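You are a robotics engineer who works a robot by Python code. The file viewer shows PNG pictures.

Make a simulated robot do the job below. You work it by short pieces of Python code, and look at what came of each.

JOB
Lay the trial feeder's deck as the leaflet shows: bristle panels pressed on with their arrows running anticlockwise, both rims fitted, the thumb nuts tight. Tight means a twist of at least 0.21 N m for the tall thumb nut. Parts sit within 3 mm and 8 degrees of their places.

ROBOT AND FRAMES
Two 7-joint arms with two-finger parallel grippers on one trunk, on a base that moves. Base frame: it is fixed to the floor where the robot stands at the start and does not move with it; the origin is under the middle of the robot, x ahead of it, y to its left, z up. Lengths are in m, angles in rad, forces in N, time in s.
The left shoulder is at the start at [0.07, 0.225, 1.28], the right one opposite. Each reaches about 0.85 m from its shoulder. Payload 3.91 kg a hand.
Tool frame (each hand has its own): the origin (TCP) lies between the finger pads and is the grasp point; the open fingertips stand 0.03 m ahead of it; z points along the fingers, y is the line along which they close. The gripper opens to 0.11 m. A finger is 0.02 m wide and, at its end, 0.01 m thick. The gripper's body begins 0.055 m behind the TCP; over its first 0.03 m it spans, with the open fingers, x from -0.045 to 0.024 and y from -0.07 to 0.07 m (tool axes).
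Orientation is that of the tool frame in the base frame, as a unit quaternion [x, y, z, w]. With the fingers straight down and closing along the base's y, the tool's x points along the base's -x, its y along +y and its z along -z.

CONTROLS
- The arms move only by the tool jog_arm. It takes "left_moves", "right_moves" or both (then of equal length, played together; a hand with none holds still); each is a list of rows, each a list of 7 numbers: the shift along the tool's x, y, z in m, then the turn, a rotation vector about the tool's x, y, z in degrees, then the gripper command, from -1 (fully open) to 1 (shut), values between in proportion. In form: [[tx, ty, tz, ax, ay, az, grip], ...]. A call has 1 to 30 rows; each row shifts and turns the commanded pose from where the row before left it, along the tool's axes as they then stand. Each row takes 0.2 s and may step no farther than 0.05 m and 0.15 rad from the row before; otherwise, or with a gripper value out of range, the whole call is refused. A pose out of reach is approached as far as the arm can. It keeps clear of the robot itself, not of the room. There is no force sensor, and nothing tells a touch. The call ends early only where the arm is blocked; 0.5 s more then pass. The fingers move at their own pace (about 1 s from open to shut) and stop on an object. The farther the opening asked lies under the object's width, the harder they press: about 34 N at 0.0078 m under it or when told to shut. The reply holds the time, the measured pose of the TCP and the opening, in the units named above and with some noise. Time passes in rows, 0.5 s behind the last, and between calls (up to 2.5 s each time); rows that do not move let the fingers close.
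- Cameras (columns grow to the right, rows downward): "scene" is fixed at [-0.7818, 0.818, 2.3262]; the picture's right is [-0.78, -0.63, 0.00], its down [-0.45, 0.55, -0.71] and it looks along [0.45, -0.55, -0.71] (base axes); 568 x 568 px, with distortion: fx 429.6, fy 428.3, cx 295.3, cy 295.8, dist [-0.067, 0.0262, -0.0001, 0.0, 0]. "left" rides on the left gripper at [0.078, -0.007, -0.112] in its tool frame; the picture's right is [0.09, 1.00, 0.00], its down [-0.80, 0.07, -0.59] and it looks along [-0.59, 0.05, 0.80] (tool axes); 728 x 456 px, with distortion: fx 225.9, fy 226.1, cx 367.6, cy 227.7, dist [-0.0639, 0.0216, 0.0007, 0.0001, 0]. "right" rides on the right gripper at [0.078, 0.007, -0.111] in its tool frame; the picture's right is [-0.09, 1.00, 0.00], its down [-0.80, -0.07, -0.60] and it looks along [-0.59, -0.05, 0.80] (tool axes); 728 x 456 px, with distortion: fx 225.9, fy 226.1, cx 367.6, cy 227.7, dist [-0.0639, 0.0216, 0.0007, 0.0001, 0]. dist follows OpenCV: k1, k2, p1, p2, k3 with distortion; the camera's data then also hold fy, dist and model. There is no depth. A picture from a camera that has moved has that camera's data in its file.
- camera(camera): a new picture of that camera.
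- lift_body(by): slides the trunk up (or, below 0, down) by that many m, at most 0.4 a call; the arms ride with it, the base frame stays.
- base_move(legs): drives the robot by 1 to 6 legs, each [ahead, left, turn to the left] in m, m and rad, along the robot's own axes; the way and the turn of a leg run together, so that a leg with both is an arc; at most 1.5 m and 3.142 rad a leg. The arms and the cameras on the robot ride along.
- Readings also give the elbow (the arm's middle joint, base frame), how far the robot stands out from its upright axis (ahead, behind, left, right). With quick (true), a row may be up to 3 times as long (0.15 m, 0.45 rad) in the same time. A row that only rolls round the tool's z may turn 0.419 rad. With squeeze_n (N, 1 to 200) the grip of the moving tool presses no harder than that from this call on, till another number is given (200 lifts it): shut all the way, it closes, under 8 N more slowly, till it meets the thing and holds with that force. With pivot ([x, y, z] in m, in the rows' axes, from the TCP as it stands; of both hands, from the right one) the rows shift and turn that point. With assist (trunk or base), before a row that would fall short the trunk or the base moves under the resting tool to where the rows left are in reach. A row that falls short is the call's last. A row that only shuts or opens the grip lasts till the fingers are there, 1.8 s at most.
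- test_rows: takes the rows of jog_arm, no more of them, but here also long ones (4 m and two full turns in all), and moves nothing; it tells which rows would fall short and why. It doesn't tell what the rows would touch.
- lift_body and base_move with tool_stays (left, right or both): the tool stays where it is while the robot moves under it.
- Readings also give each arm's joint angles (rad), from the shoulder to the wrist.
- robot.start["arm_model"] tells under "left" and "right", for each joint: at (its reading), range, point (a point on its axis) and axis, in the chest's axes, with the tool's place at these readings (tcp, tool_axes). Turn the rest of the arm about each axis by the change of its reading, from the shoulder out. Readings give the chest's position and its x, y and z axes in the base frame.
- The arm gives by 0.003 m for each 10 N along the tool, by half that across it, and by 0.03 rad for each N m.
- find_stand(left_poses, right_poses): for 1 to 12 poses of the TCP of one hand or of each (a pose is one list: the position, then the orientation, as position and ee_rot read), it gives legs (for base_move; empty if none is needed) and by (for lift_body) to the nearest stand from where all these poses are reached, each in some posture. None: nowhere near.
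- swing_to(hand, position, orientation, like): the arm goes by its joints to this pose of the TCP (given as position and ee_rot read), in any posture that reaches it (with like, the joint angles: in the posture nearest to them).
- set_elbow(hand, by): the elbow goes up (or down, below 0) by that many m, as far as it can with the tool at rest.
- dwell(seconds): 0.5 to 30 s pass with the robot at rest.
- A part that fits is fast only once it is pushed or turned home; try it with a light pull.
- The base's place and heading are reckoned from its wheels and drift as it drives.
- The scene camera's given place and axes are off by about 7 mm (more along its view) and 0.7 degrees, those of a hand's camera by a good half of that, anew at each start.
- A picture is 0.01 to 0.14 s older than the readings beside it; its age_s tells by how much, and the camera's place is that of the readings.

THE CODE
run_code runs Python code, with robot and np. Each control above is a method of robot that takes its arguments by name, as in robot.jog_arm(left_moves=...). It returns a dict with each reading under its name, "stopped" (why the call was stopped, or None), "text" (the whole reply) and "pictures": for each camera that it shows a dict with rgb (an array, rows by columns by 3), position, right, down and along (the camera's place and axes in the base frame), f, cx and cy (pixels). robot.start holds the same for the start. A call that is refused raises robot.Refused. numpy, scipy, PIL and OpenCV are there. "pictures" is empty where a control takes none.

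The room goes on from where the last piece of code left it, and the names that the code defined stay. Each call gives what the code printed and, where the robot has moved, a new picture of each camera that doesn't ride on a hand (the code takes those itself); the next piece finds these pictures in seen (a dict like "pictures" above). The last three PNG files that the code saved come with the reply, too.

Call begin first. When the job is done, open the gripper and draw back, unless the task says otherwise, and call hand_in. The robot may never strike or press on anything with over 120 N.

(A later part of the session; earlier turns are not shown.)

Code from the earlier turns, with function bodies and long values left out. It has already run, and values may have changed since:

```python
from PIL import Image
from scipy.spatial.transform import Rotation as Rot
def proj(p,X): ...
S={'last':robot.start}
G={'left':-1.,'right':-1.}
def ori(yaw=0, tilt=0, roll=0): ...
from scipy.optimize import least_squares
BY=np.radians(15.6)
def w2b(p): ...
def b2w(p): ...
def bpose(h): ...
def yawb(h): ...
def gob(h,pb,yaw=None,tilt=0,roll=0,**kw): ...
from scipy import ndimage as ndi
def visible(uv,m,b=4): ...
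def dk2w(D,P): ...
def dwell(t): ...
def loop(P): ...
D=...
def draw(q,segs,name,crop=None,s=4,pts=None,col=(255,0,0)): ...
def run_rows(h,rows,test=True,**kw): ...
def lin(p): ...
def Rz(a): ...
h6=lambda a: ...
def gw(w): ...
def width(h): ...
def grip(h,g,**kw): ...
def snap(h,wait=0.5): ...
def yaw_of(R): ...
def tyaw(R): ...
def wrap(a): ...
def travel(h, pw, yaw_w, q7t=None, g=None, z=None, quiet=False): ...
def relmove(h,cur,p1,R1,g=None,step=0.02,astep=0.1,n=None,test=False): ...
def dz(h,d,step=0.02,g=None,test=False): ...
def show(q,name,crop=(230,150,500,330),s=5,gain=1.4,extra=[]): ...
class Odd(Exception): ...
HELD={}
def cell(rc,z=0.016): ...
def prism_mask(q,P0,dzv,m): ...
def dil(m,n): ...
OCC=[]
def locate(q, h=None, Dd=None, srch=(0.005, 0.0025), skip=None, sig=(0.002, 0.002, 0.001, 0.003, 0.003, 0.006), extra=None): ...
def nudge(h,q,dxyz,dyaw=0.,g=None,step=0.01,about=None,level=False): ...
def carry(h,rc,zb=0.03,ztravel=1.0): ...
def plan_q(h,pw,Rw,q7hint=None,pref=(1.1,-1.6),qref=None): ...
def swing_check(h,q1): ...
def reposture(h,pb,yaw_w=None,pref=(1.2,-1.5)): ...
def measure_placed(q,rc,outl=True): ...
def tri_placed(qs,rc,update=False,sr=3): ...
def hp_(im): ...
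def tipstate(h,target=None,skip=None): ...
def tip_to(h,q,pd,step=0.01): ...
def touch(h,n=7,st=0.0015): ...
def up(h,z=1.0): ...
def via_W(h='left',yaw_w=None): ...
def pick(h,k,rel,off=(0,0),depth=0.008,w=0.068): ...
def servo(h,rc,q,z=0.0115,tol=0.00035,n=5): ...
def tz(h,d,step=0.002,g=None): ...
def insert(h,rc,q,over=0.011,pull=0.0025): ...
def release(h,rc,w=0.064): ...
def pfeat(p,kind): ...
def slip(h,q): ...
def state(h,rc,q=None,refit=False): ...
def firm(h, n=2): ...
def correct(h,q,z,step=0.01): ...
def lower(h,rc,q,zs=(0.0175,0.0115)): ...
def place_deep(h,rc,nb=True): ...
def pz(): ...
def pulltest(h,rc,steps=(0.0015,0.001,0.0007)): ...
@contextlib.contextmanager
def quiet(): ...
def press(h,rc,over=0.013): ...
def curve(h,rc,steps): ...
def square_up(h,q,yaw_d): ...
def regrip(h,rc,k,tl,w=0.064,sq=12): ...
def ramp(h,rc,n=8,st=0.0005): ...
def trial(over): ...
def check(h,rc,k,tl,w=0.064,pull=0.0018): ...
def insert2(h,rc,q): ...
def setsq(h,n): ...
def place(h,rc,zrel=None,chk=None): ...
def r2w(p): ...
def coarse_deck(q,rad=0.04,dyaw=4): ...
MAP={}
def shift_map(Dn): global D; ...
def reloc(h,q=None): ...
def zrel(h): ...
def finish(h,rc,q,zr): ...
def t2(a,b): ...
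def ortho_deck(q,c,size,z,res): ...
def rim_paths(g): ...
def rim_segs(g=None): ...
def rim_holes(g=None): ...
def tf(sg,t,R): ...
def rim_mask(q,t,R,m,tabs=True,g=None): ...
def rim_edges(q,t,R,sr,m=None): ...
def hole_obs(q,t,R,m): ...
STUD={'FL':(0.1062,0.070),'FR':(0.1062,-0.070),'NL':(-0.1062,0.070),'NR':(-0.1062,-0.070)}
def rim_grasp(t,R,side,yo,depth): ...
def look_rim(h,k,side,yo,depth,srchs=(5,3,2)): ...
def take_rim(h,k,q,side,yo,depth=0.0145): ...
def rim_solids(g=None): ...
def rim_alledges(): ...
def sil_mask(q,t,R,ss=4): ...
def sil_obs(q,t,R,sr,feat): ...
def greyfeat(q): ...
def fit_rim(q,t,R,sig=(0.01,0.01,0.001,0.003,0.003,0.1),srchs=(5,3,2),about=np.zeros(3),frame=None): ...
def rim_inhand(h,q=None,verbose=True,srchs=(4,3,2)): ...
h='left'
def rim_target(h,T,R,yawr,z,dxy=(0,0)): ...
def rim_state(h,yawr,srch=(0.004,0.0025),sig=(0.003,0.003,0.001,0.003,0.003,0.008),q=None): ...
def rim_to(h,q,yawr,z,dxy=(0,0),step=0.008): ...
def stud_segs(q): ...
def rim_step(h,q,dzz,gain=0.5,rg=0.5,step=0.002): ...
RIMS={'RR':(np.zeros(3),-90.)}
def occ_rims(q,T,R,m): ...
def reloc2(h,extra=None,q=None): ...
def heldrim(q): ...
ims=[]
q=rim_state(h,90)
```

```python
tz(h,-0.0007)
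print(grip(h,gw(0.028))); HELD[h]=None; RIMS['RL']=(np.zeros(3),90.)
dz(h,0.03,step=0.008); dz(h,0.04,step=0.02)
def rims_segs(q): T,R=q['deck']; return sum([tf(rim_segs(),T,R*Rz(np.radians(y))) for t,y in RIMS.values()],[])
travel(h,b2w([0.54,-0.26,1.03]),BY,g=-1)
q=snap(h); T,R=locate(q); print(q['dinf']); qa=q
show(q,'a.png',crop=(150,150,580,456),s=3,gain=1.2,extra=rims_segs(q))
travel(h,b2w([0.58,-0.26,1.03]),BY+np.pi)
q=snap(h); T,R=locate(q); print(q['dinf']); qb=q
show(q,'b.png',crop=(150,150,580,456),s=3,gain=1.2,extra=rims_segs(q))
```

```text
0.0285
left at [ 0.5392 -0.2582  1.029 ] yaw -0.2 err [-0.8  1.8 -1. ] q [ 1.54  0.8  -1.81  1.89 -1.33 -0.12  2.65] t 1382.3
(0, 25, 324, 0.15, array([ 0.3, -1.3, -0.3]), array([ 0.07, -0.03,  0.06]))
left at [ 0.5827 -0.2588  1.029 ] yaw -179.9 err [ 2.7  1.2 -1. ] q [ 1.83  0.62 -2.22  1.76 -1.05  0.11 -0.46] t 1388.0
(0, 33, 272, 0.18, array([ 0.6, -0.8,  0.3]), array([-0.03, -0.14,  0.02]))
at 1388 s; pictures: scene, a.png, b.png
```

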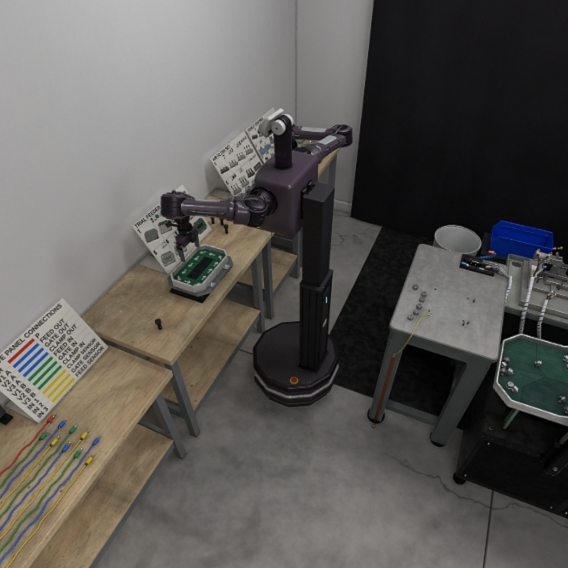

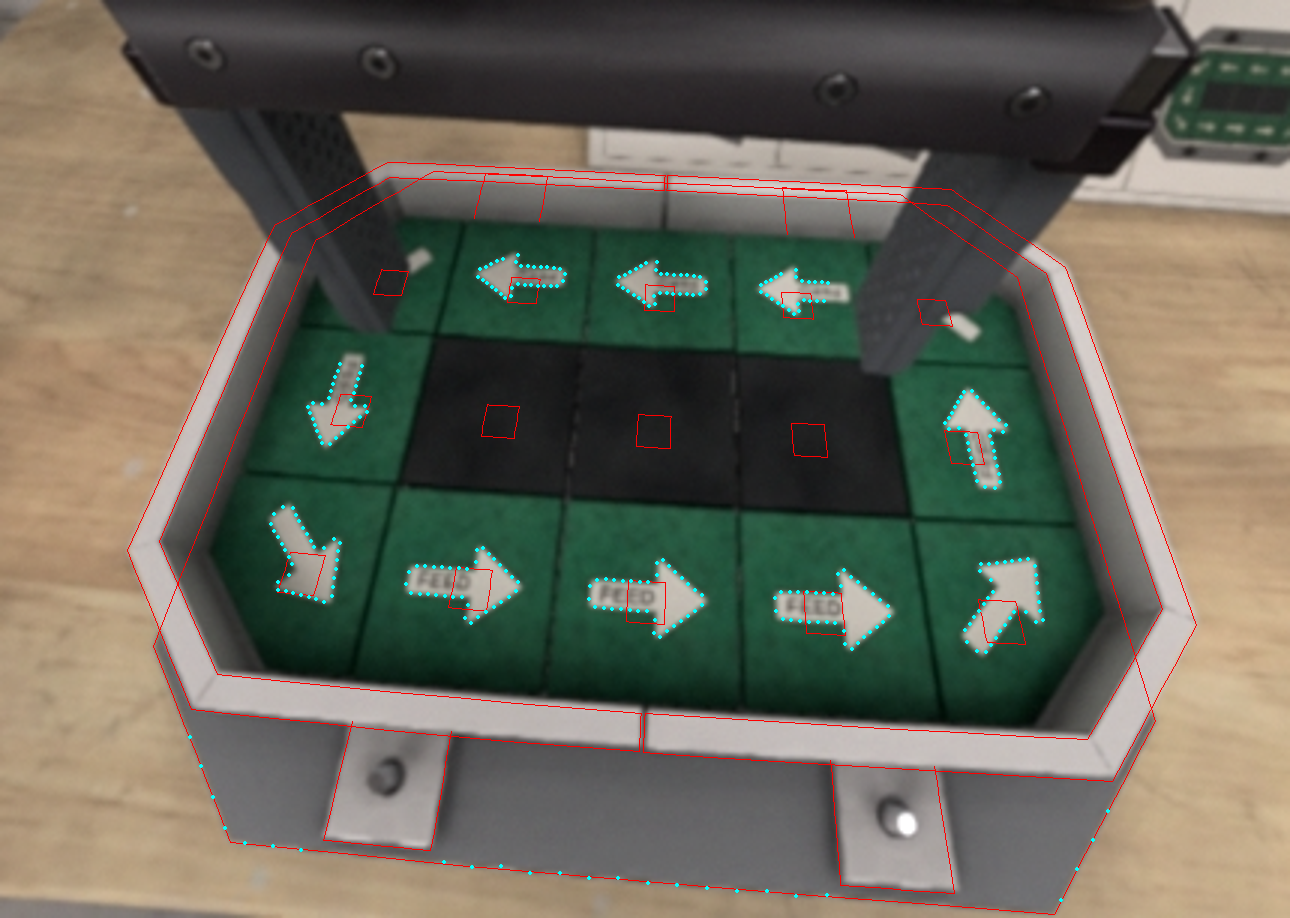

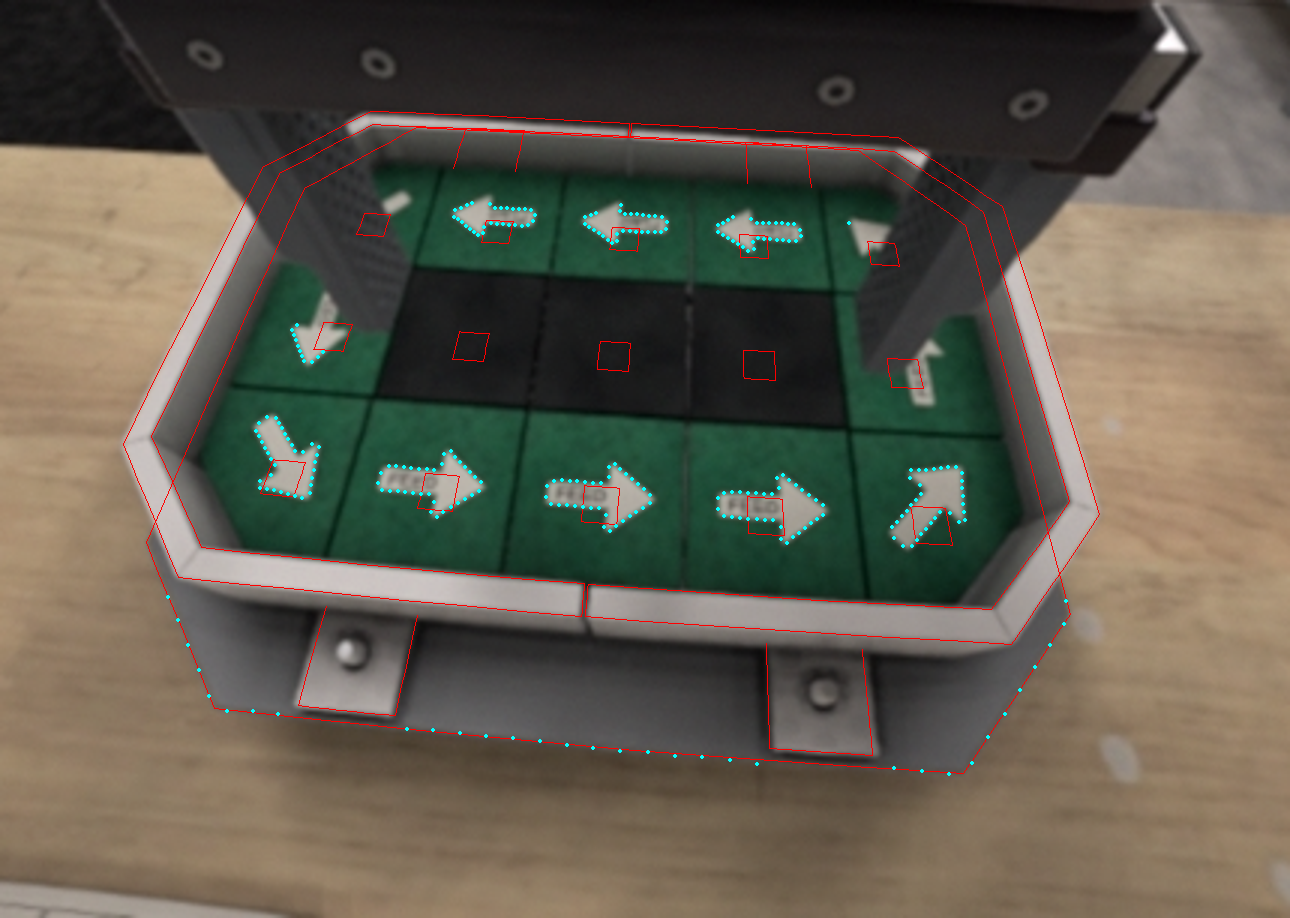

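```python
n1=w2b(MAP['N1'][:3]); print(n1)
travel(h,b2w([n1[0],n1[1]-0.03,1.02]),BY+np.pi)
V=[]
gob(h,[n1[0],n1[1],0.95],180); V.append(snap(h))
gob(h,[n1[0]+0.05,n1[1],0.94],180); V.append(snap(h))
travel(h,b2w([n1[0],n1[1],0.95]),BY-np.pi/2); V.append(snap(h))
gob(h,[n1[0],n1[1]-0.05,0.95],-90); V.append(snap(h))
def cropat(q,X,r=45,s=6,gain=2.0,segs=[],pts=None):
    u=np.array([727,455])-proj(q,X)[0]; c=(int(u[0]-r),int(u[1]-r),int(u[0]-r)+2*r,int(u[1]-r)+2*r)
    qq=dict(q); qq['rgb']=np.clip(q['rgb']*gain,0,255).astype(np.uint8); return draw(qq,segs,None,c,s,pts=pts)
Xn=np.r_[MAP['N1'][:2],0.87]
ims=[cropat(q,Xn) for q in V]
Image.fromarray(np.vstack([np.hstack(ims[:2]),np.hstack(ims[2:])])).save('a.png')
```

```text
[0.5363 0.0945 0.8892]
left at [0.5336 0.0633 1.0225] yaw -179.9 err [-2.7 -1.1  2.5] q [ 1.85  1.34 -2.21  1.5  -1.2   0.09 -1.41] t 1390.8
left at [0.537  0.0955 0.9504] yaw 179.7 err [0.7 1.  0.4] q [ 1.6   1.24 -2.19  1.29 -0.98  0.16 -1.48] w 0.1097 t 1391.7
left at [0.5881 0.0959 0.9395] yaw -179.9 err [ 1.8  1.4 -0.5] q [ 1.51  1.04 -2.17  1.04 -0.96  0.28 -1.47] w 0.1097 t 1393.2
left at [0.5342 0.0946 0.9513] yaw -89.8 err [-2.1  0.1  1.3] q [ 1.37  1.28 -1.86  1.28 -1.08  0.08  0.03] t 1396.4
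left at [0.5374 0.0428 0.9502] yaw -89.9 err [ 1.1 -1.7  0.2] q [ 1.35  1.28 -1.83  1.43 -1.09 -0.    0.16] w 0.1097 t 1397.8
at 1398 s; pictures: scene, a.png
```

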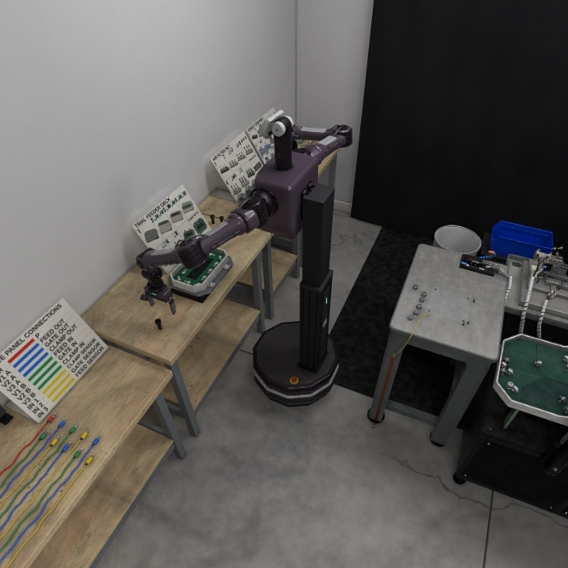

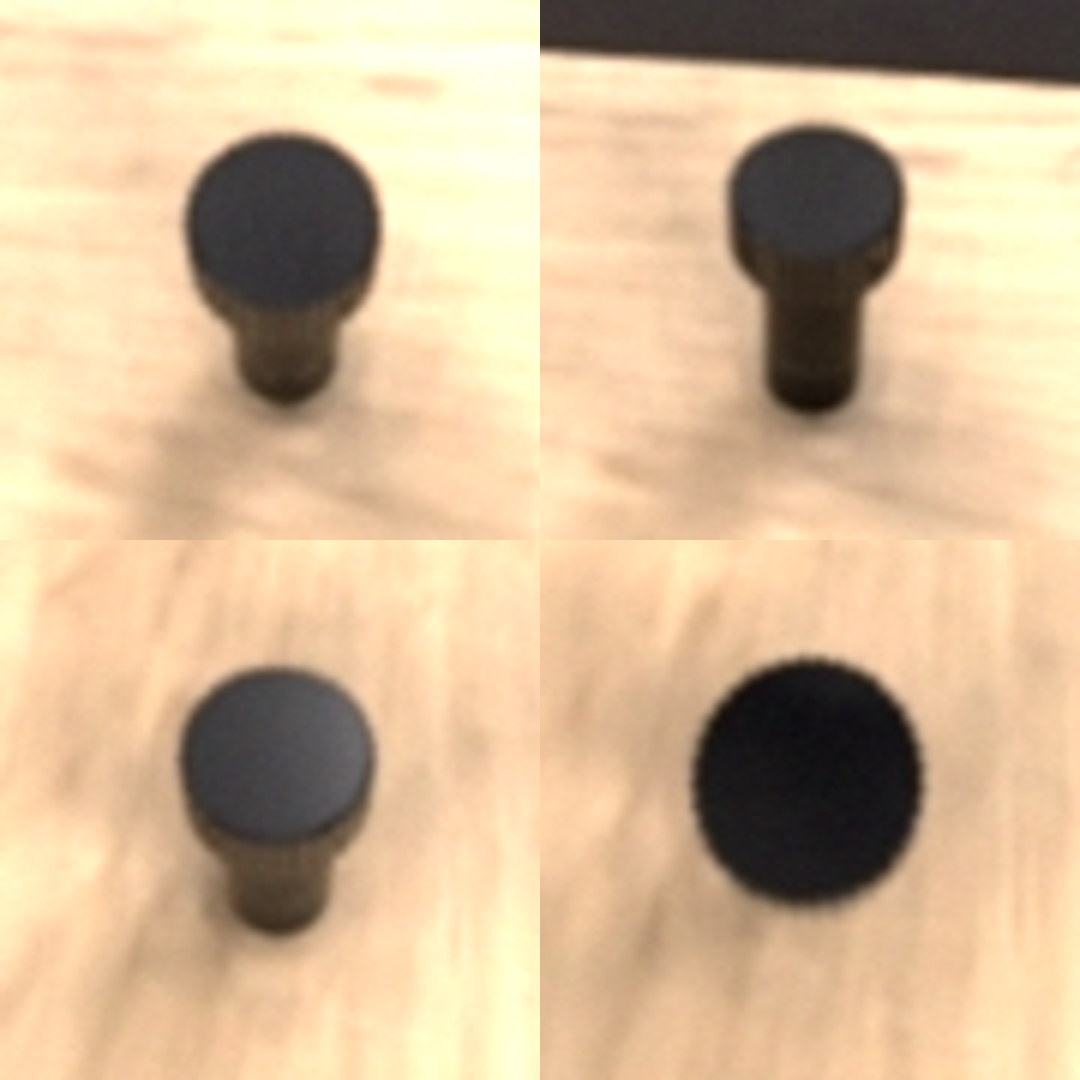

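```python
from scipy.spatial import ConvexHull
NG=dict(rh=0.0135,rs=0.008,H=0.052,hh=0.013)
_a=np.linspace(0,2*np.pi,49)[:-1]; CIRC=np.c_[np.cos(_a),np.sin(_a),0*_a]
def nut_hulls(q,t,R,g=None):
    g=g or NG; out=[]
    for r,z0,z1 in ((g['rh'],g['H']-g['hh'],g['H']),(g['rs'],0,g['H']-g['hh'])):
        uv=proj(q,R.apply(np.r_[CIRC*r+[0,0,z0],CIRC*r+[0,0,z1]])+t); out.append(ConvexHull(uv))
    return out
def hdist(Hh,P): return (P@Hh.equations[:,:2].T+Hh.equations[:,2]).max(1)
def nut_obs(q,t,R,sr,g=None,mask=None,feat=None,minG=4):
    Hs=nut_hulls(q,t,R,g); mask=q['mask'] if mask is None else mask
    im=ndi.gaussian_filter(lin(q)[...,0] if feat is None else feat,0.6); out=[]; ss=np.arange(-sr-1,sr+1.01,0.25)
    for i,Hh in enumerate(Hs):
        Vx=Hh.points[Hh.vertices]; Vx=np.r_[Vx,Vx[:1]]; L=np.r_[0,np.cumsum(np.linalg.norm(np.diff(Vx,axis=0),axis=1))]
        for s_ in np.arange(0,L[-1],2.0):
            u=np.array([np.interp(s_,L,Vx[:,0]),np.interp(s_,L,Vx[:,1])]); n=Hh.equations[(Hh.equations[:,:2]@u+Hh.equations[:,2]).argmax(),:2]
            if hdist(Hs[1-i],np.array([u,u+n*sr])).min()<(2.0 if i else -99) : continue
            if i==0 and hdist(Hs[1],np.array([u+n,u+n*sr])).min()<2.0: continue
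            if not visible(np.array([u,u+n*sr,u-n*min(sr,2)]),mask,3).all(): continue
            pts=u+ss[:,None]*n; pr=ndi.map_coordinates(im,[pts[:,1],pts[:,0]],order=1); gm=(pr[8:]-pr[:-8])/2; k=gm.argmax()
            if k==0 or k==len(gm)-1 or gm[k]<minG: continue
            w=np.clip(gm-0.7*gm[k],0,None)*(np.abs(np.arange(len(gm))-k)<7); out.append((i,u+n*(ss[4:-4]*w).sum()/w.sum(),gm[k]))
    return out
def nut_res(q,t,R,obs,g=None):
    if not obs: return np.zeros(0)
    Hs=nut_hulls(q,t,R,g); P=np.array([o[1] for o in obs]); I=np.array([o[0] for o in obs]); return np.where(I==0,hdist(Hs[0],P),hdist(Hs[1],P))
def nut_segs(t,R,g=None):
    g=g or NG; sg=[]
    for r,z in ((g['rh'],g['H']),(g['rh'],g['H']-g['hh']),(g['rs'],0)): sg+=loop(R.apply(CIRC[::3]*r+[0,0,z])+t)
    return sg
I3=Rot.identity(); t0=np.r_[MAP['N1'][:2],0.839]
x=np.r_[0,0,NG['rh'],NG['rs'],NG['H'],NG['hh'],np.zeros(3*len(V))]
def unp(x): return dict(rh=x[2],rs=x[3],H=x[4],hh=x[5]),[t0+[x[0],x[1],0]+x[6+3*i:9+3*i] for i in range(len(V))]
for sr in (7,4,2.5):
    g,ts=unp(x); O=[nut_obs(q,t,I3,sr,g) for q,t in zip(V,ts)]
    def f(x):
        g,ts=unp(x); return np.concatenate([nut_res(q,t,I3,o,g)/0.4 for q,t,o in zip(V,ts,O)]+[x[6:]/0.0007])
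    s=least_squares(f,x,loss='soft_l1',x_scale=0.001); x=s.x; print([len(o) for o in O],np.round(x*1e3,2),np.median(np.abs(s.fun))*.4)
g,ts=unp(x)
ims=[cropat(q,Xn,segs=nut_segs(t,I3,g),pts=np.array([o[1] for o in o_]),gain=1.5) for q,t,o_ in zip(V,ts,O)]
Image.fromarray(np.vstack([np.hstack(ims[:2]),np.hstack(ims[2:])])).save('a.png')
```

```text
[58, 48, 58, 65] [ 0.23 -0.19 13.54  8.58 52.73 11.11  0.03  2.    0.22 -0.33  0.02  0.1  -0.33 -0.05  0.88  1.   -1.51 -3.19] 0.08361015655168558
[58, 52, 58, 64] [ 0.26 -0.18 13.53  8.55 52.84 10.83  0.04  2.01  0.18 -0.31  0.04  0.16 -0.36 -0.07  0.73  0.93 -1.45 -3.1 ] 0.0901204152308992
[58, 53, 58, 64] [ 0.26 -0.18 13.53  8.55 52.85 10.79  0.05  2.    0.18 -0.31  0.04  0.16 -0.36 -0.07  0.75  0.93 -1.46 -3.14] 0.08699084458208972
at 1398 s; pictures: a.png
```

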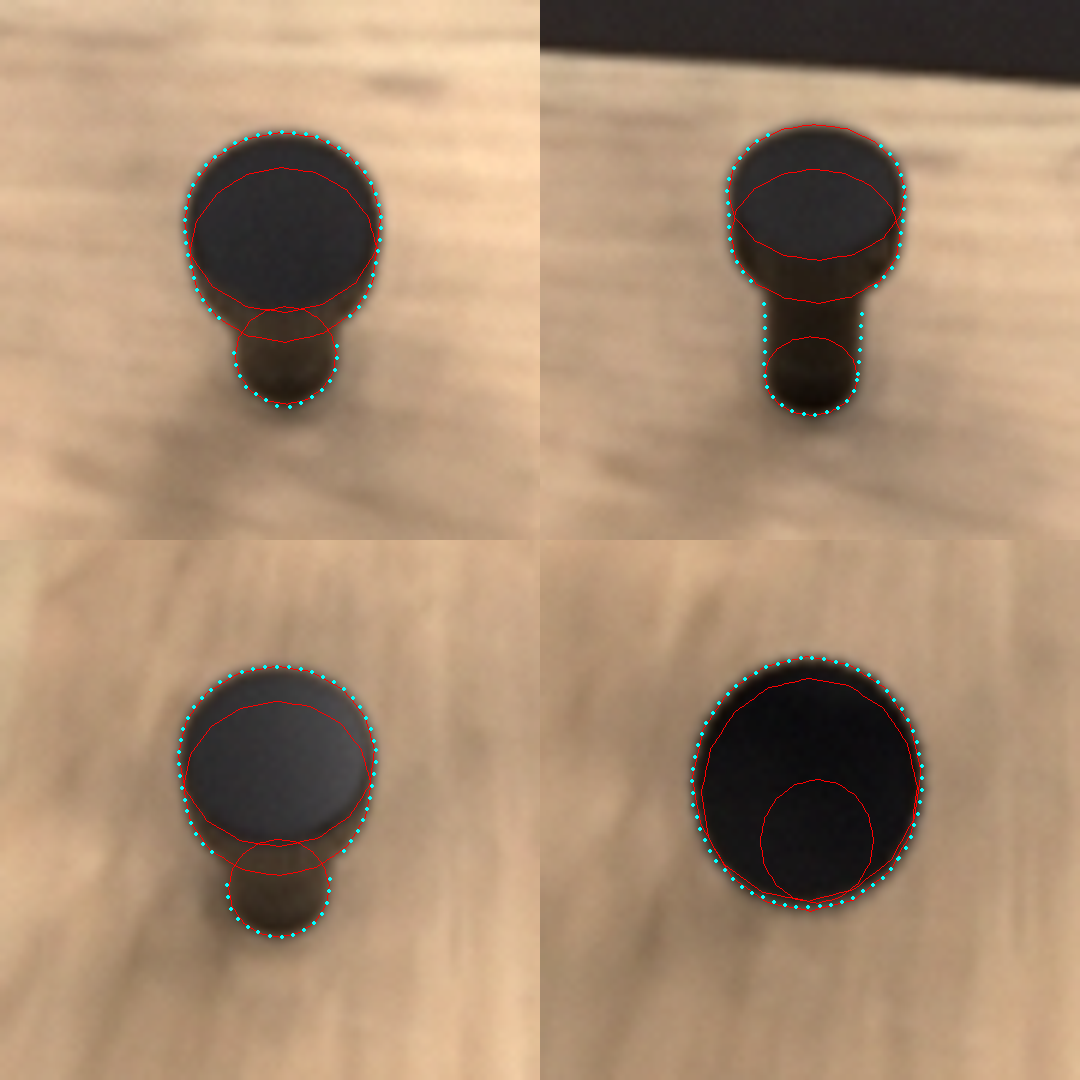

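```python
NG=dict(rh=0.0135,rs=0.0085,H=0.0527,hh=0.011)
def fit_nut(q,t,R=None,sig=(0.01,0.01,0.001),srs=(6,3,2),mask=None,rot=None,about=0.047,frame=None):
    R=R or I3; F=frame or I3; sig=np.r_[sig,rot if rot is not None else []]; x=np.zeros(len(sig)); c=t+R.apply([0,0,about])
    def ps(x):
        Rx=Rot.from_rotvec(F.apply([x[3],x[4],0])) if len(x)>3 else I3
        return c+F.apply(x[:3])+Rx.apply(t-c),Rx*R
    for sr in srs:
        o=nut_obs(q,*ps(x),sr,mask=mask)
        s=least_squares(lambda x:np.r_[nut_res(q,*ps(x),o)/0.4,x/sig],x,loss='soft_l1' if sr>3 else 'cauchy',x_scale=0.001); x=s.x
    q['ndbg']=(nut_segs(*ps(x)),np.array([a[1] for a in o]))
    return *ps(x),(sum(a[0]==0 for a in o),sum(a[0]==1 for a in o),round(float(np.median(np.abs(s.fun[:len(o)]))*.4),2) if o else 9)
def nview(q,name=None,r=60,s=6,gain=1.5,extra=[]):
    sg,pts=q['ndbg']; X=np.mean([a for a,b in sg],0); im=cropat(q,X,r,s,gain,sg+extra,pts if len(pts) else None)
    if name: Image.fromarray(im).save(name)
    return im
def look_nut(h,k,srs=(6,3,2)):
    q=snap(h); t,R,inf=fit_nut(q,np.r_[MAP[k][:2],0.839],srs=srs); q['nut']=t; tp,Rt=q['tool']; S['q']=q
    print(k,w2b(t),inf,'head top in tool',np.round(Rt.inv().apply(t+[0,0,NG['H']]-tp)*1e3,2),'tool tilt',np.round(np.degrees(Rt.apply([0,0,1])[:2]),2))
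    if inf[0]<12 or inf[2]>0.3: raise Odd('nut fit')
    MAP[k]=np.r_[t[:2],MAP[k][2:]]; return q
def nut_go(h,q,depth,g=None,step=0.01,gain=1.):
    tp,Rt=q['tool']; p1=q['nut']+[0,0,NG['H']-depth+0.03]; R1=ori(np.degrees(tyaw(Rt)))
    return relmove(h,(tp,Rt),p1,R1,g,step=step)
q=look_nut(h,'N1'); nut_go(h,q,-0.015,g=gw(0.05),step=0.02)
q=look_nut(h,'N1'); ims=[nview(q)]; nut_go(h,q,0.012)
q=look_nut(h,'N1'); ims.append(nview(q)); Image.fromarray(np.hstack(ims)).save('a.png')
```

```text
N1 [0.5369 0.0926 0.8361] (64, 0, 0.19) head top in tool [49.76  0.24 61.13] tool tilt [ 0.07 -0.08]
N1 [0.5367 0.0941 0.8427] (47, 18, 0.08) head top in tool [-0.21  0.06 40.43] tool tilt [0.12 0.26]
N1 [0.5365 0.0949 0.8414] (52, 22, 0.08) head top in tool [ 1.29 -0.54 20.11] tool tilt [-0.31 -0.21]
at 1403 s; pictures: scene, a.png
```

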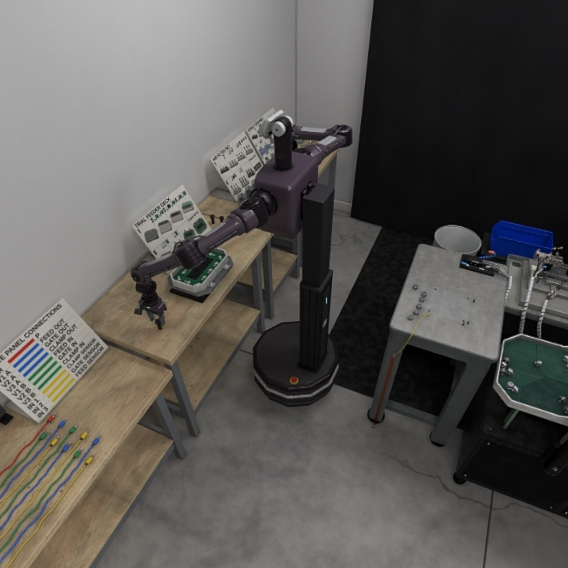

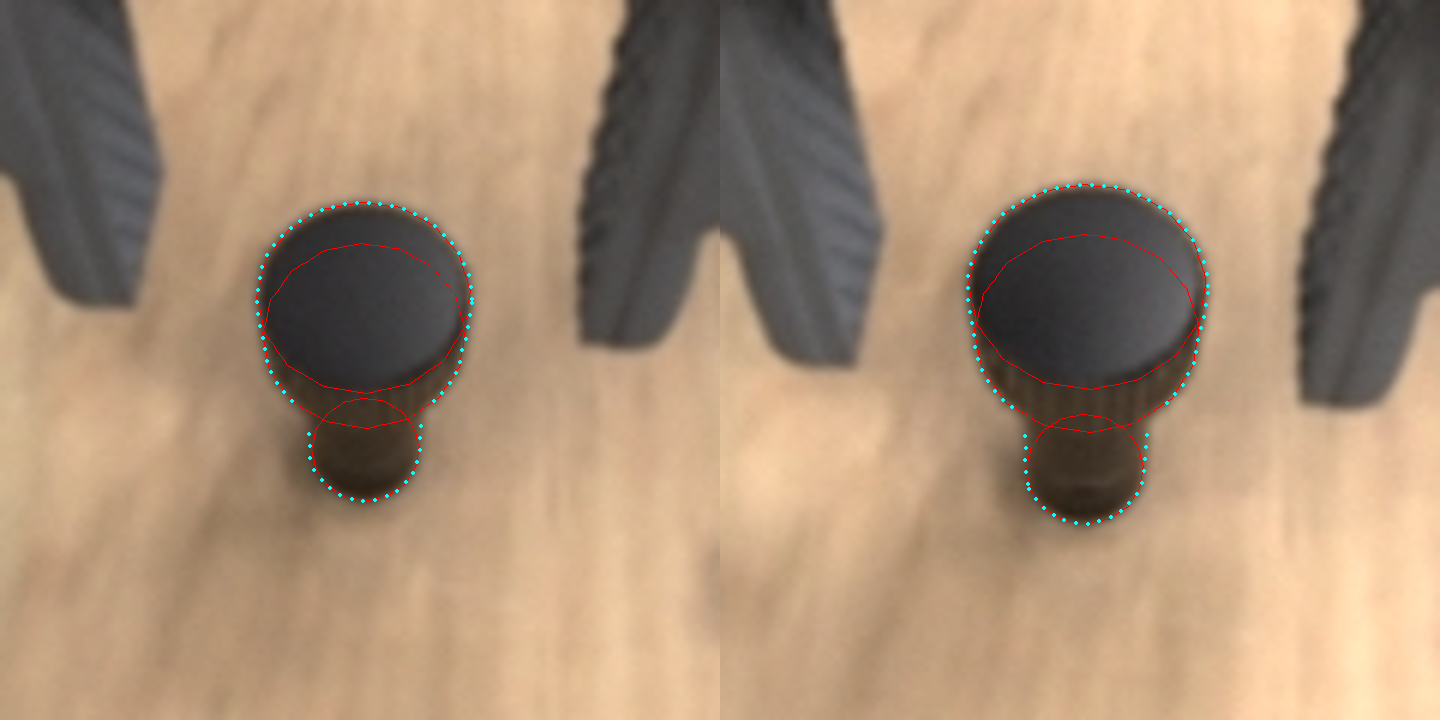

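```python
def roll(h,deg,step=20,dzz=0.,g=None):
    n=max(1,int(np.ceil(abs(deg)/(step if dzz==0 else min(step,8.2))))); return run_rows(h,[[0,0,dzz/n,0,0,deg/n,G[h] if g is None else g]]*n,test=True)
tz(h,-0.004)
V2=[]
roll(h,-135)
for i in range(7):
    if i: roll(h,45)
    q=snap(h); V2.append(q); print('yaw %.1f'%yawb(h),bpose(h)[0],np.round(S['last']['left_joint angles'],2),np.round(np.degrees(q['tool'][1].apply([0,0,1])[:2]),2))
t0=np.r_[MAP['N1'][:2],0.839]; VV=V2+V
x=np.r_[0,0,NG['rh'],NG['rs'],NG['H'],NG['hh'],np.zeros(3*len(VV))]
def unp(x): return dict(rh=x[2],rs=x[3],H=x[4],hh=x[5]),[t0+[x[0],x[1],0]+x[6+3*i:9+3*i] for i in range(len(VV))]
for sr in (7,4,2.5):
    g,ts=unp(x); O=[nut_obs(q,t,I3,sr,g) for q,t in zip(VV,ts)]
    def f(x):
        g,ts=unp(x); return np.concatenate([nut_res(q,t,I3,o,g)/1.2 for q,t,o in zip(VV,ts,O)]+[x[6:]/0.0007])
    s=least_squares(f,x,loss='soft_l1',x_scale=0.001); x=s.x
print([len(o) for o in O],np.round(x[:6]*1e3,2)); print(np.round(x[6:].reshape(-1,3)*1e3,2))
g,ts=unp(x)
for q,t in zip(V2,ts): tp,Rt=q['tool']; print(np.round(Rt.inv().apply(t+[0,0,g['H']]-tp)*1e3,2))
```

```text
yaw 45.0 [0.5384 0.094  0.917 ] [ 1.01  1.22 -1.47  1.15 -1.1  -0.01  2.28] [-0.3  -0.16]
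yaw 0.0 [0.5388 0.0933 0.9166] [ 1.12  1.22 -1.62  1.17 -1.07  0.04  1.54] [-0.57 -0.15]
yaw -45.3 [0.5376 0.093  0.9166] [ 1.17  1.22 -1.71  1.18 -1.04  0.06  0.77] [-0.36  0.03]
yaw -90.1 [0.5377 0.0933 0.9175] [ 1.28  1.21 -1.86  1.19 -1.01  0.1   0.02] [-0.48 -0.23]
yaw -134.9 [0.5388 0.0925 0.917 ] [ 1.37  1.2  -2.01  1.2  -0.96  0.14 -0.72] [-0.42 -0.02]
yaw -179.9 [0.5381 0.0931 0.9162] [ 1.44  1.18 -2.12  1.21 -0.92  0.18 -1.47] [-0.3  -0.43]
yaw 134.9 [0.5375 0.0933 0.9162] [ 1.46  1.18 -2.16  1.22 -0.9   0.18 -2.25] [-0.21 -0.14]
[72, 71, 71, 73, 65, 72, 72, 59, 53, 59, 65] [ 0.67 -0.43 13.56  8.56 53.37 11.3 ]
[[ 1.55  0.6   0.63]
 [ 0.36 -0.07  0.14]
 [ 0.19  0.12 -0.33]
 [-1.22  0.16  0.04]
 [-0.02  0.39  3.35]
 [ 0.45 -1.4  -0.3 ]
 [ 0.04 -0.03  0.75]
 [-0.33  1.82 -0.11]
 [-0.52 -0.06  0.14]
 [-0.73 -0.36  0.02]
 [ 0.33 -1.36 -1.71]]
[ 0.2   0.84 25.37]
[ 1.23  1.06 24.44]
[ 1.46  0.09 23.84]
[ 0.43 -0.84 24.91]
[ 0.86 -1.16 22.38]
[-0.66 -0.54 24.37]
[-1.08  0.01 23.79]
at 1415 s; pictures: scene
```

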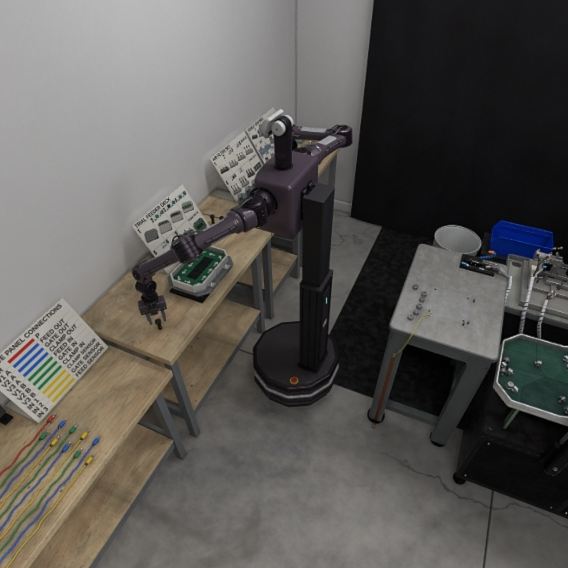

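```python
NG=dict(rh=0.01356,rs=0.00856,H=0.0534,hh=0.0113)
def look_nut(h,k,srs=(6,3,2),zt=0.839):
    q=snap(h); t,R,inf=fit_nut(q,np.r_[MAP[k][:2],zt],sig=(0.01,0.01,0.0002),srs=srs); q['nut']=t; tp,Rt=q['tool']; S['q']=q
    q['nt']=Rt.inv().apply(t+[0,0,NG['H']]-tp)
    print(k,w2b(t),inf,'head top in tool',np.round(q['nt']*1e3,2),'tool tilt',np.round(np.degrees(Rt.apply([0,0,1])[:2]),2))
    if inf[0]<12 or inf[2]>0.35: raise Odd('nut fit')
    MAP[k]=np.r_[t[:2],MAP[k][2:]]; return q
roll(h,-225)
q=look_nut(h,'N1'); nut_go(h,q,0.012,step=0.004)
for i in range(3):
    q=look_nut(h,'N1')
    if np.abs(q['nt'][:2]).max()<0.0005 and abs(q['nt'][2]-0.018)<0.0012: break
    relmove(h,q['tool'],q['tool'][0]+q['tool'][1].apply(0.6*(q['nt']-[0,0,0.018])),q['tool'][1])
nview(q,'a.png')
```

```text
N1 [0.5378 0.0939 0.8395] (52, 20, 0.11) head top in tool [ 0.66  1.47 24.8 ] tool tilt [-0.21  0.06]
N1 [0.5368 0.0951 0.8389] (53, 22, 0.1) head top in tool [-0.11 -1.1  17.45] tool tilt [-0.36  0.1 ]
N1 [0.5364 0.0949 0.8388] (53, 22, 0.11) head top in tool [ 0.34 -0.36 17.38] tool tilt [-0.32 -0.04]
at 1420 s; pictures: scene, a.png
```

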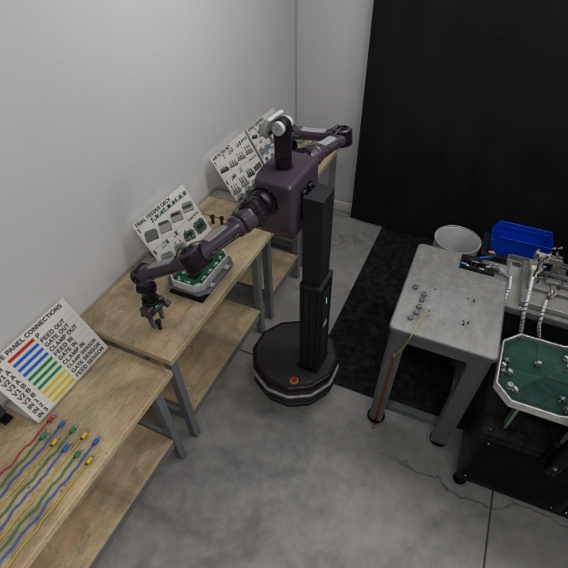

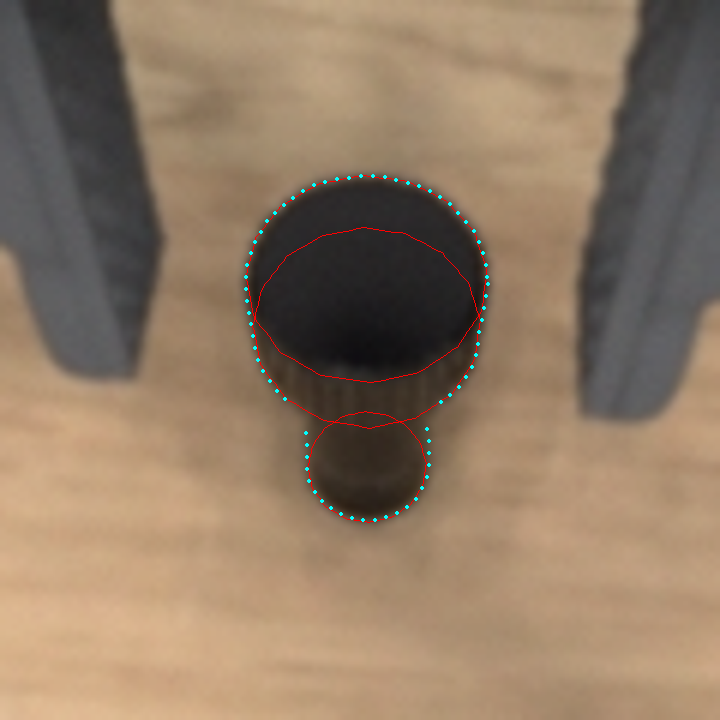

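```python
def nut_inhand(h,q=None,verbose=True,srs=(3,2),upd_=True,zsig=0.0002):
    q=q or snap(h); k,tl,Rl=HELD[h]; tp,Rt=q['tool']
    t,R,inf=fit_nut(q,tp+Rt.apply(tl),Rt*Rl,sig=(0.002,0.0006,zsig),rot=(0.02,0.03),srs=srs,frame=Rt)
    tl=Rt.inv().apply(t-tp); Rl=Rt.inv()*R; q['ninf']=inf; q['nl']=(tl,Rl)
    if upd_: HELD[h]=(k,tl,Rl)
    if verbose: print('in hand',k,'top',np.round((tl+Rl.apply([0,0,NG['H']]))*1e3,2),'foot',np.round(tl*1e3,2),inf,q['w'])
    return q
def take_nut(h,k,q):
    tp,Rt=q['tool']; HELD[h]=(k,Rt.inv().apply(q['nut']-tp),Rt.inv())
    print(grip(h,gw(0.034))); print('soft',grip(h,1,squeeze_n=6)); dwell(0.5); print(width(h)); setsq(h,200); dwell(0.5); print('firm',width(h))
    q1=nut_inhand(h); tz(h,-0.015,step=0.004); q2=nut_inhand(h)
    Image.fromarray(np.hstack([nview(q1),nview(q2)])).save('a.png'); return q2
q=take_nut(h,'N1',q)
```

```text
0.0344
soft 0.0265
0.0265
firm 0.026
in hand N1 top [ 0.01  0.06 17.37] foot [-0.75  0.11 70.77] (12, 18, 0.06) 0.026
in hand N1 top [ 0.02  0.1  17.38] foot [-0.82  0.   70.77] (12, 18, 0.06) 0.026
at 1426 s; pictures: scene, a.png
```

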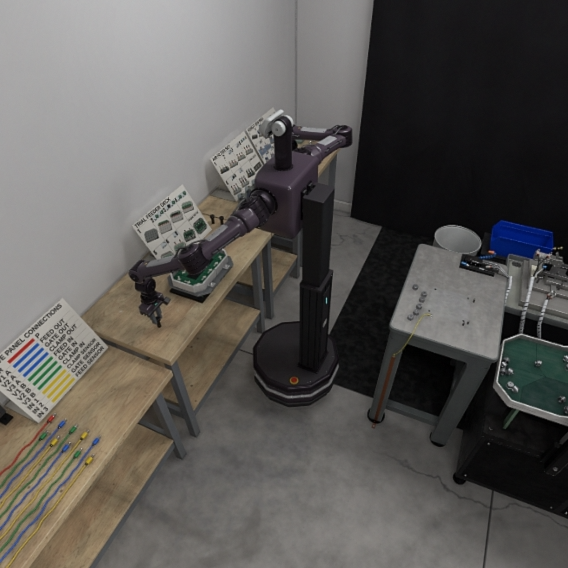

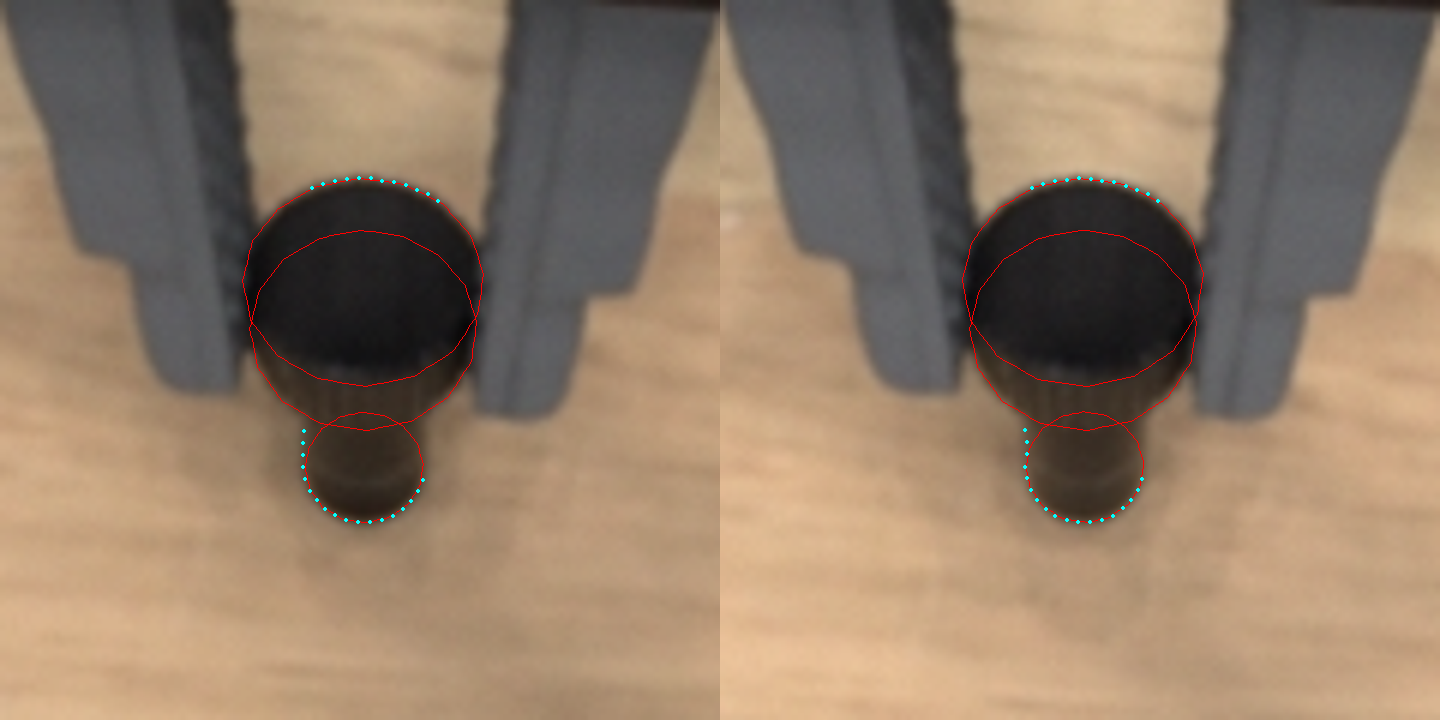

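```python
def nut_mask(q,t,R,m):
    prism_mask(q,R.apply(CIRC[::4]*NG['rh']+[0,0,NG['H']-NG['hh']])+t,R.apply([0,0,NG['hh']]),m); prism_mask(q,R.apply(CIRC[::4]*NG['rs'])+t,R.apply([0,0,NG['H']]),m); return m
def heldnut(q):
    m=np.zeros((456,728),np.uint8)
    if not HELD.get(h): return m
    k,tl,Rl=HELD[h]; tp,Rt=q['tool']; return nut_mask(q,tp+Rt.apply(tl),Rt*Rl,m)
NUTS={}
def occ_nuts(q,T,R,m):
    for s_,z in NUTS.items(): nut_mask(q,R.apply([*STUD[s_],z])+T,R,m)
OCC.append(occ_nuts)
def nut_state(h,st,q=None,srch=(0.004,0.0025),sig=(0.003,0.003,0.001,0.003,0.003,0.008),verbose=True):
    q=q or snap(h); T,R=locate(q,None,srch=srch,sig=sig,extra=heldnut(q)); tp,Rt=q['tool']; s0=np.r_[STUD[st],0]
    dk=lambda P:R.inv().apply(tp+Rt.apply(P)-T)-s0
    q['tipd']=dk([0,0,0.03]); q['ax']=R.inv().apply(Rt.apply([0,0,-1])); q['yawd']=np.degrees(wrap(tyaw(Rt)-yaw_of(R))); S['q']=q
    s_=''
    if HELD.get(h):
        k,tl,Rl=HELD[h]; q['foot']=dk(tl); q['nax']=R.inv().apply((Rt*Rl).apply([0,0,1])); s_='foot %s lean %s'%(np.round(q['foot']*1e3,2),np.round(np.degrees(q['nax'][:2]),2))
    if verbose: print(s_,'tips',np.round(q['tipd']*1e3,2),'tool lean',np.round(np.degrees(q['ax'][:2]),2),'yaw %.2f'%q['yawd'],q['dinf'][1:4],pz()[0],'q7 %.3f'%S['last'][h+'_joint angles'][6],'w',q['w'])
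    return q
def foot_to(h,q,z,gain=1.,rg=1.,step=0.006,dxy=(0,0)):
    T,R=q['deck']; tp,Rt=q['tool']; c=tp+Rt.apply(HELD[h][1]); ax=0.5*(q['ax']+q['nax'])
    Rc=Rot.from_rotvec(R.apply(rg*np.cross(ax,[0,0,1]))); d=R.apply([gain*(dxy[0]-q['foot'][0]),gain*(dxy[1]-q['foot'][1]),z-q['foot'][2]])
    return relmove(h,(tp,Rt),c+Rc.apply(tp-c)+d,Rc*Rt,step=step)
k,tl,Rl=HELD[h]; HELD[h]=(k,tl+[0.0003,0,0],Rl)
up(h,1.035)
pw=dk2w(D,[*STUD['NL'],0]); travel(h,[pw[0],pw[1],1.03],D[3]-np.radians(10))
q=nut_state(h,'NL'); foot_to(h,q,0.034); q=nut_state(h,'NL')
show(q,'a.png',crop=(200,150,620,456),s=3,gain=1.3,extra=stud_segs(q))
```

```text
left at [ 0.4391 -0.2022  1.0266] yaw -8.5 err [ 0.1 -2.8 -3.4] q [ 1.28  1.17 -1.6   2.24 -1.4  -0.28  2.48] t 1430.5
foot [ 2.21 -0.31 59.6 ] lean [-0.9   0.45] tips [  1.68  -0.09 100.37] tool lean [-0.03  0.17] yaw -10.79 (34, 63, 0.29) [0.0052 0.0046] q7 2.475 w 0.026
foot [-0.09  0.54 35.  ] lean [-0.5   0.12] tips [-0.34  0.53 75.77] tool lean [ 0.36 -0.15] yaw -10.91 (35, 55, 0.35) [0.0052 0.0047] q7 2.447 w 0.026
at 1433 s; pictures: scene, a.png
```

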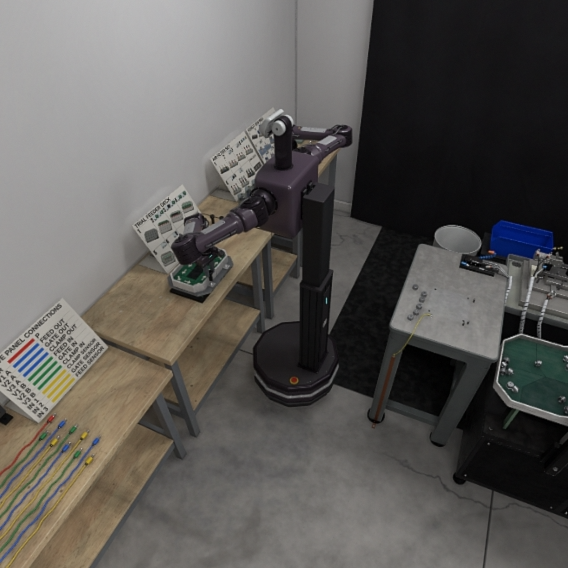

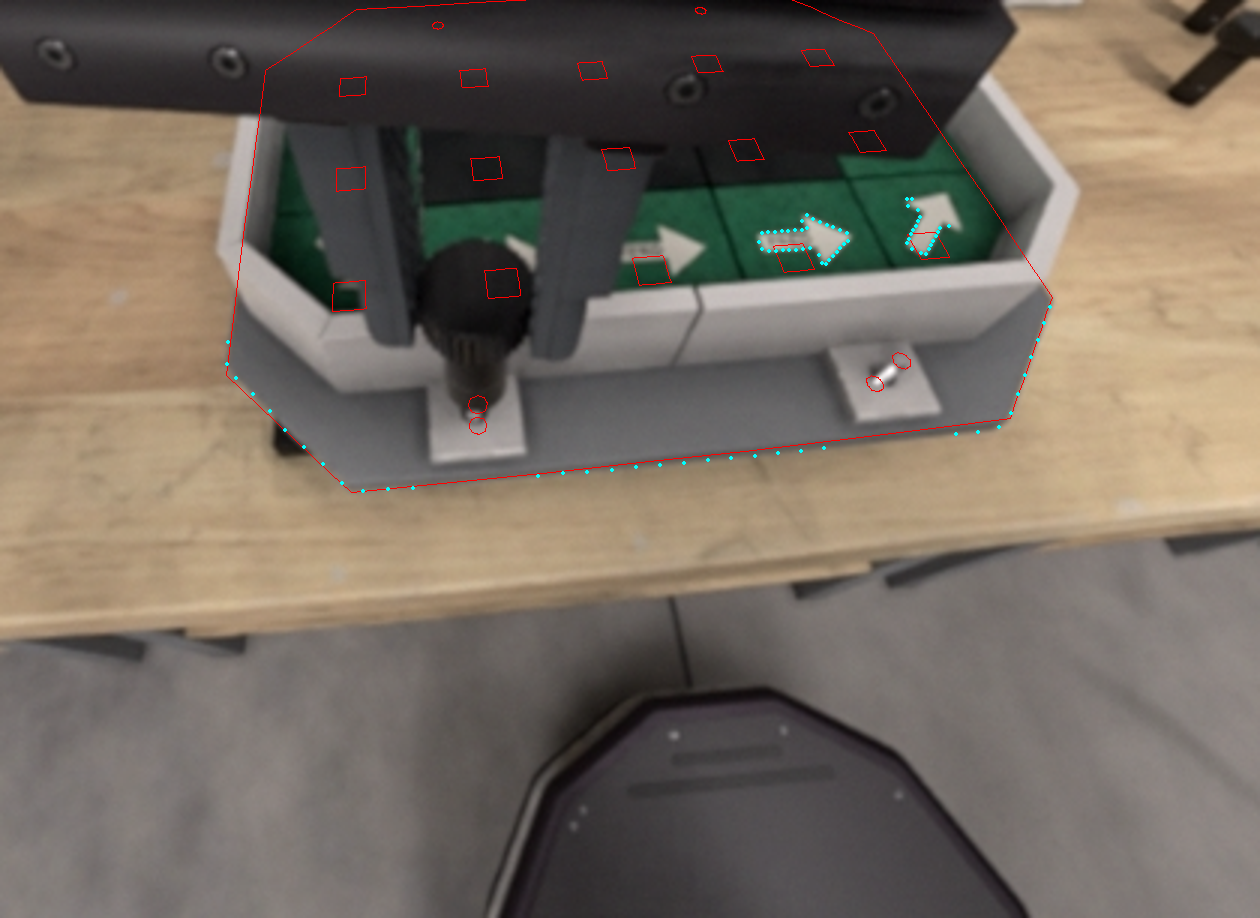

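```python
QS=[]
for d_ in (40,40,45,45,45,45):
    roll(h,d_); q=nut_state(h,'NL'); QS.append(q)
ims=[show(q,None,crop=(150,130,580,456),s=2,gain=1.3,extra=stud_segs(q)) for q in (QS[1],QS[2],QS[3],QS[5])]
Image.fromarray(np.vstack([np.hstack(ims[:2]),np.hstack(ims[2:])])).save('a.png')
```

```text
foot [-0.63 -0.92 30.78] lean [-1.32  0.97] tips [-1.56 -0.38 71.54] tool lean [-0.82  0.2 ] yaw -49.92 (15, 102, 0.18) [0.0051 0.0046] q7 1.747 w 0.026
foot [-3.22 -0.61 34.96] lean [0.19 0.61] tips [-3.17 -0.31 75.74] tool lean [ 0.08 -0.29] yaw -89.73 (30, 170, 0.2) [0.0052 0.0046] q7 1.066 w 0.026
foot [-2.25 -0.62 35.54] lean [1.01 0.53] tips [-1.67 -0.27 76.31] tool lean [ 0.3  -0.03] yaw -134.84 (12, 306, 0.14) [0.0051 0.0047] q7 0.284 w 0.026
foot [-2.82 -0.32 35.37] lean [ 1.28 -0.32] tips [-2.04 -0.47 76.14] tool lean [ 0.38 -0.21] yaw -179.92 (15, 218, 0.14) [0.0051 0.0047] q7 -0.501 w 0.026
foot [-1.6   0.75 35.14] lean [ 0.93 -0.91] tips [-0.97  0.25 75.91] tool lean [ 0.37 -0.2 ] yaw 134.98 (18, 173, 0.15) [0.0051 0.0047] q7 -1.288 w 0.026
foot [-1.83  0.1  35.01] lean [ 0.38 -1.2 ] tips [-1.48 -0.63 75.78] tool lean [ 0.49 -0.3 ] yaw 89.90 (13, 188, 0.13) [0.0052 0.0046] q7 -2.080 w 0.026
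at 1442 s; pictures: scene, a.png
```

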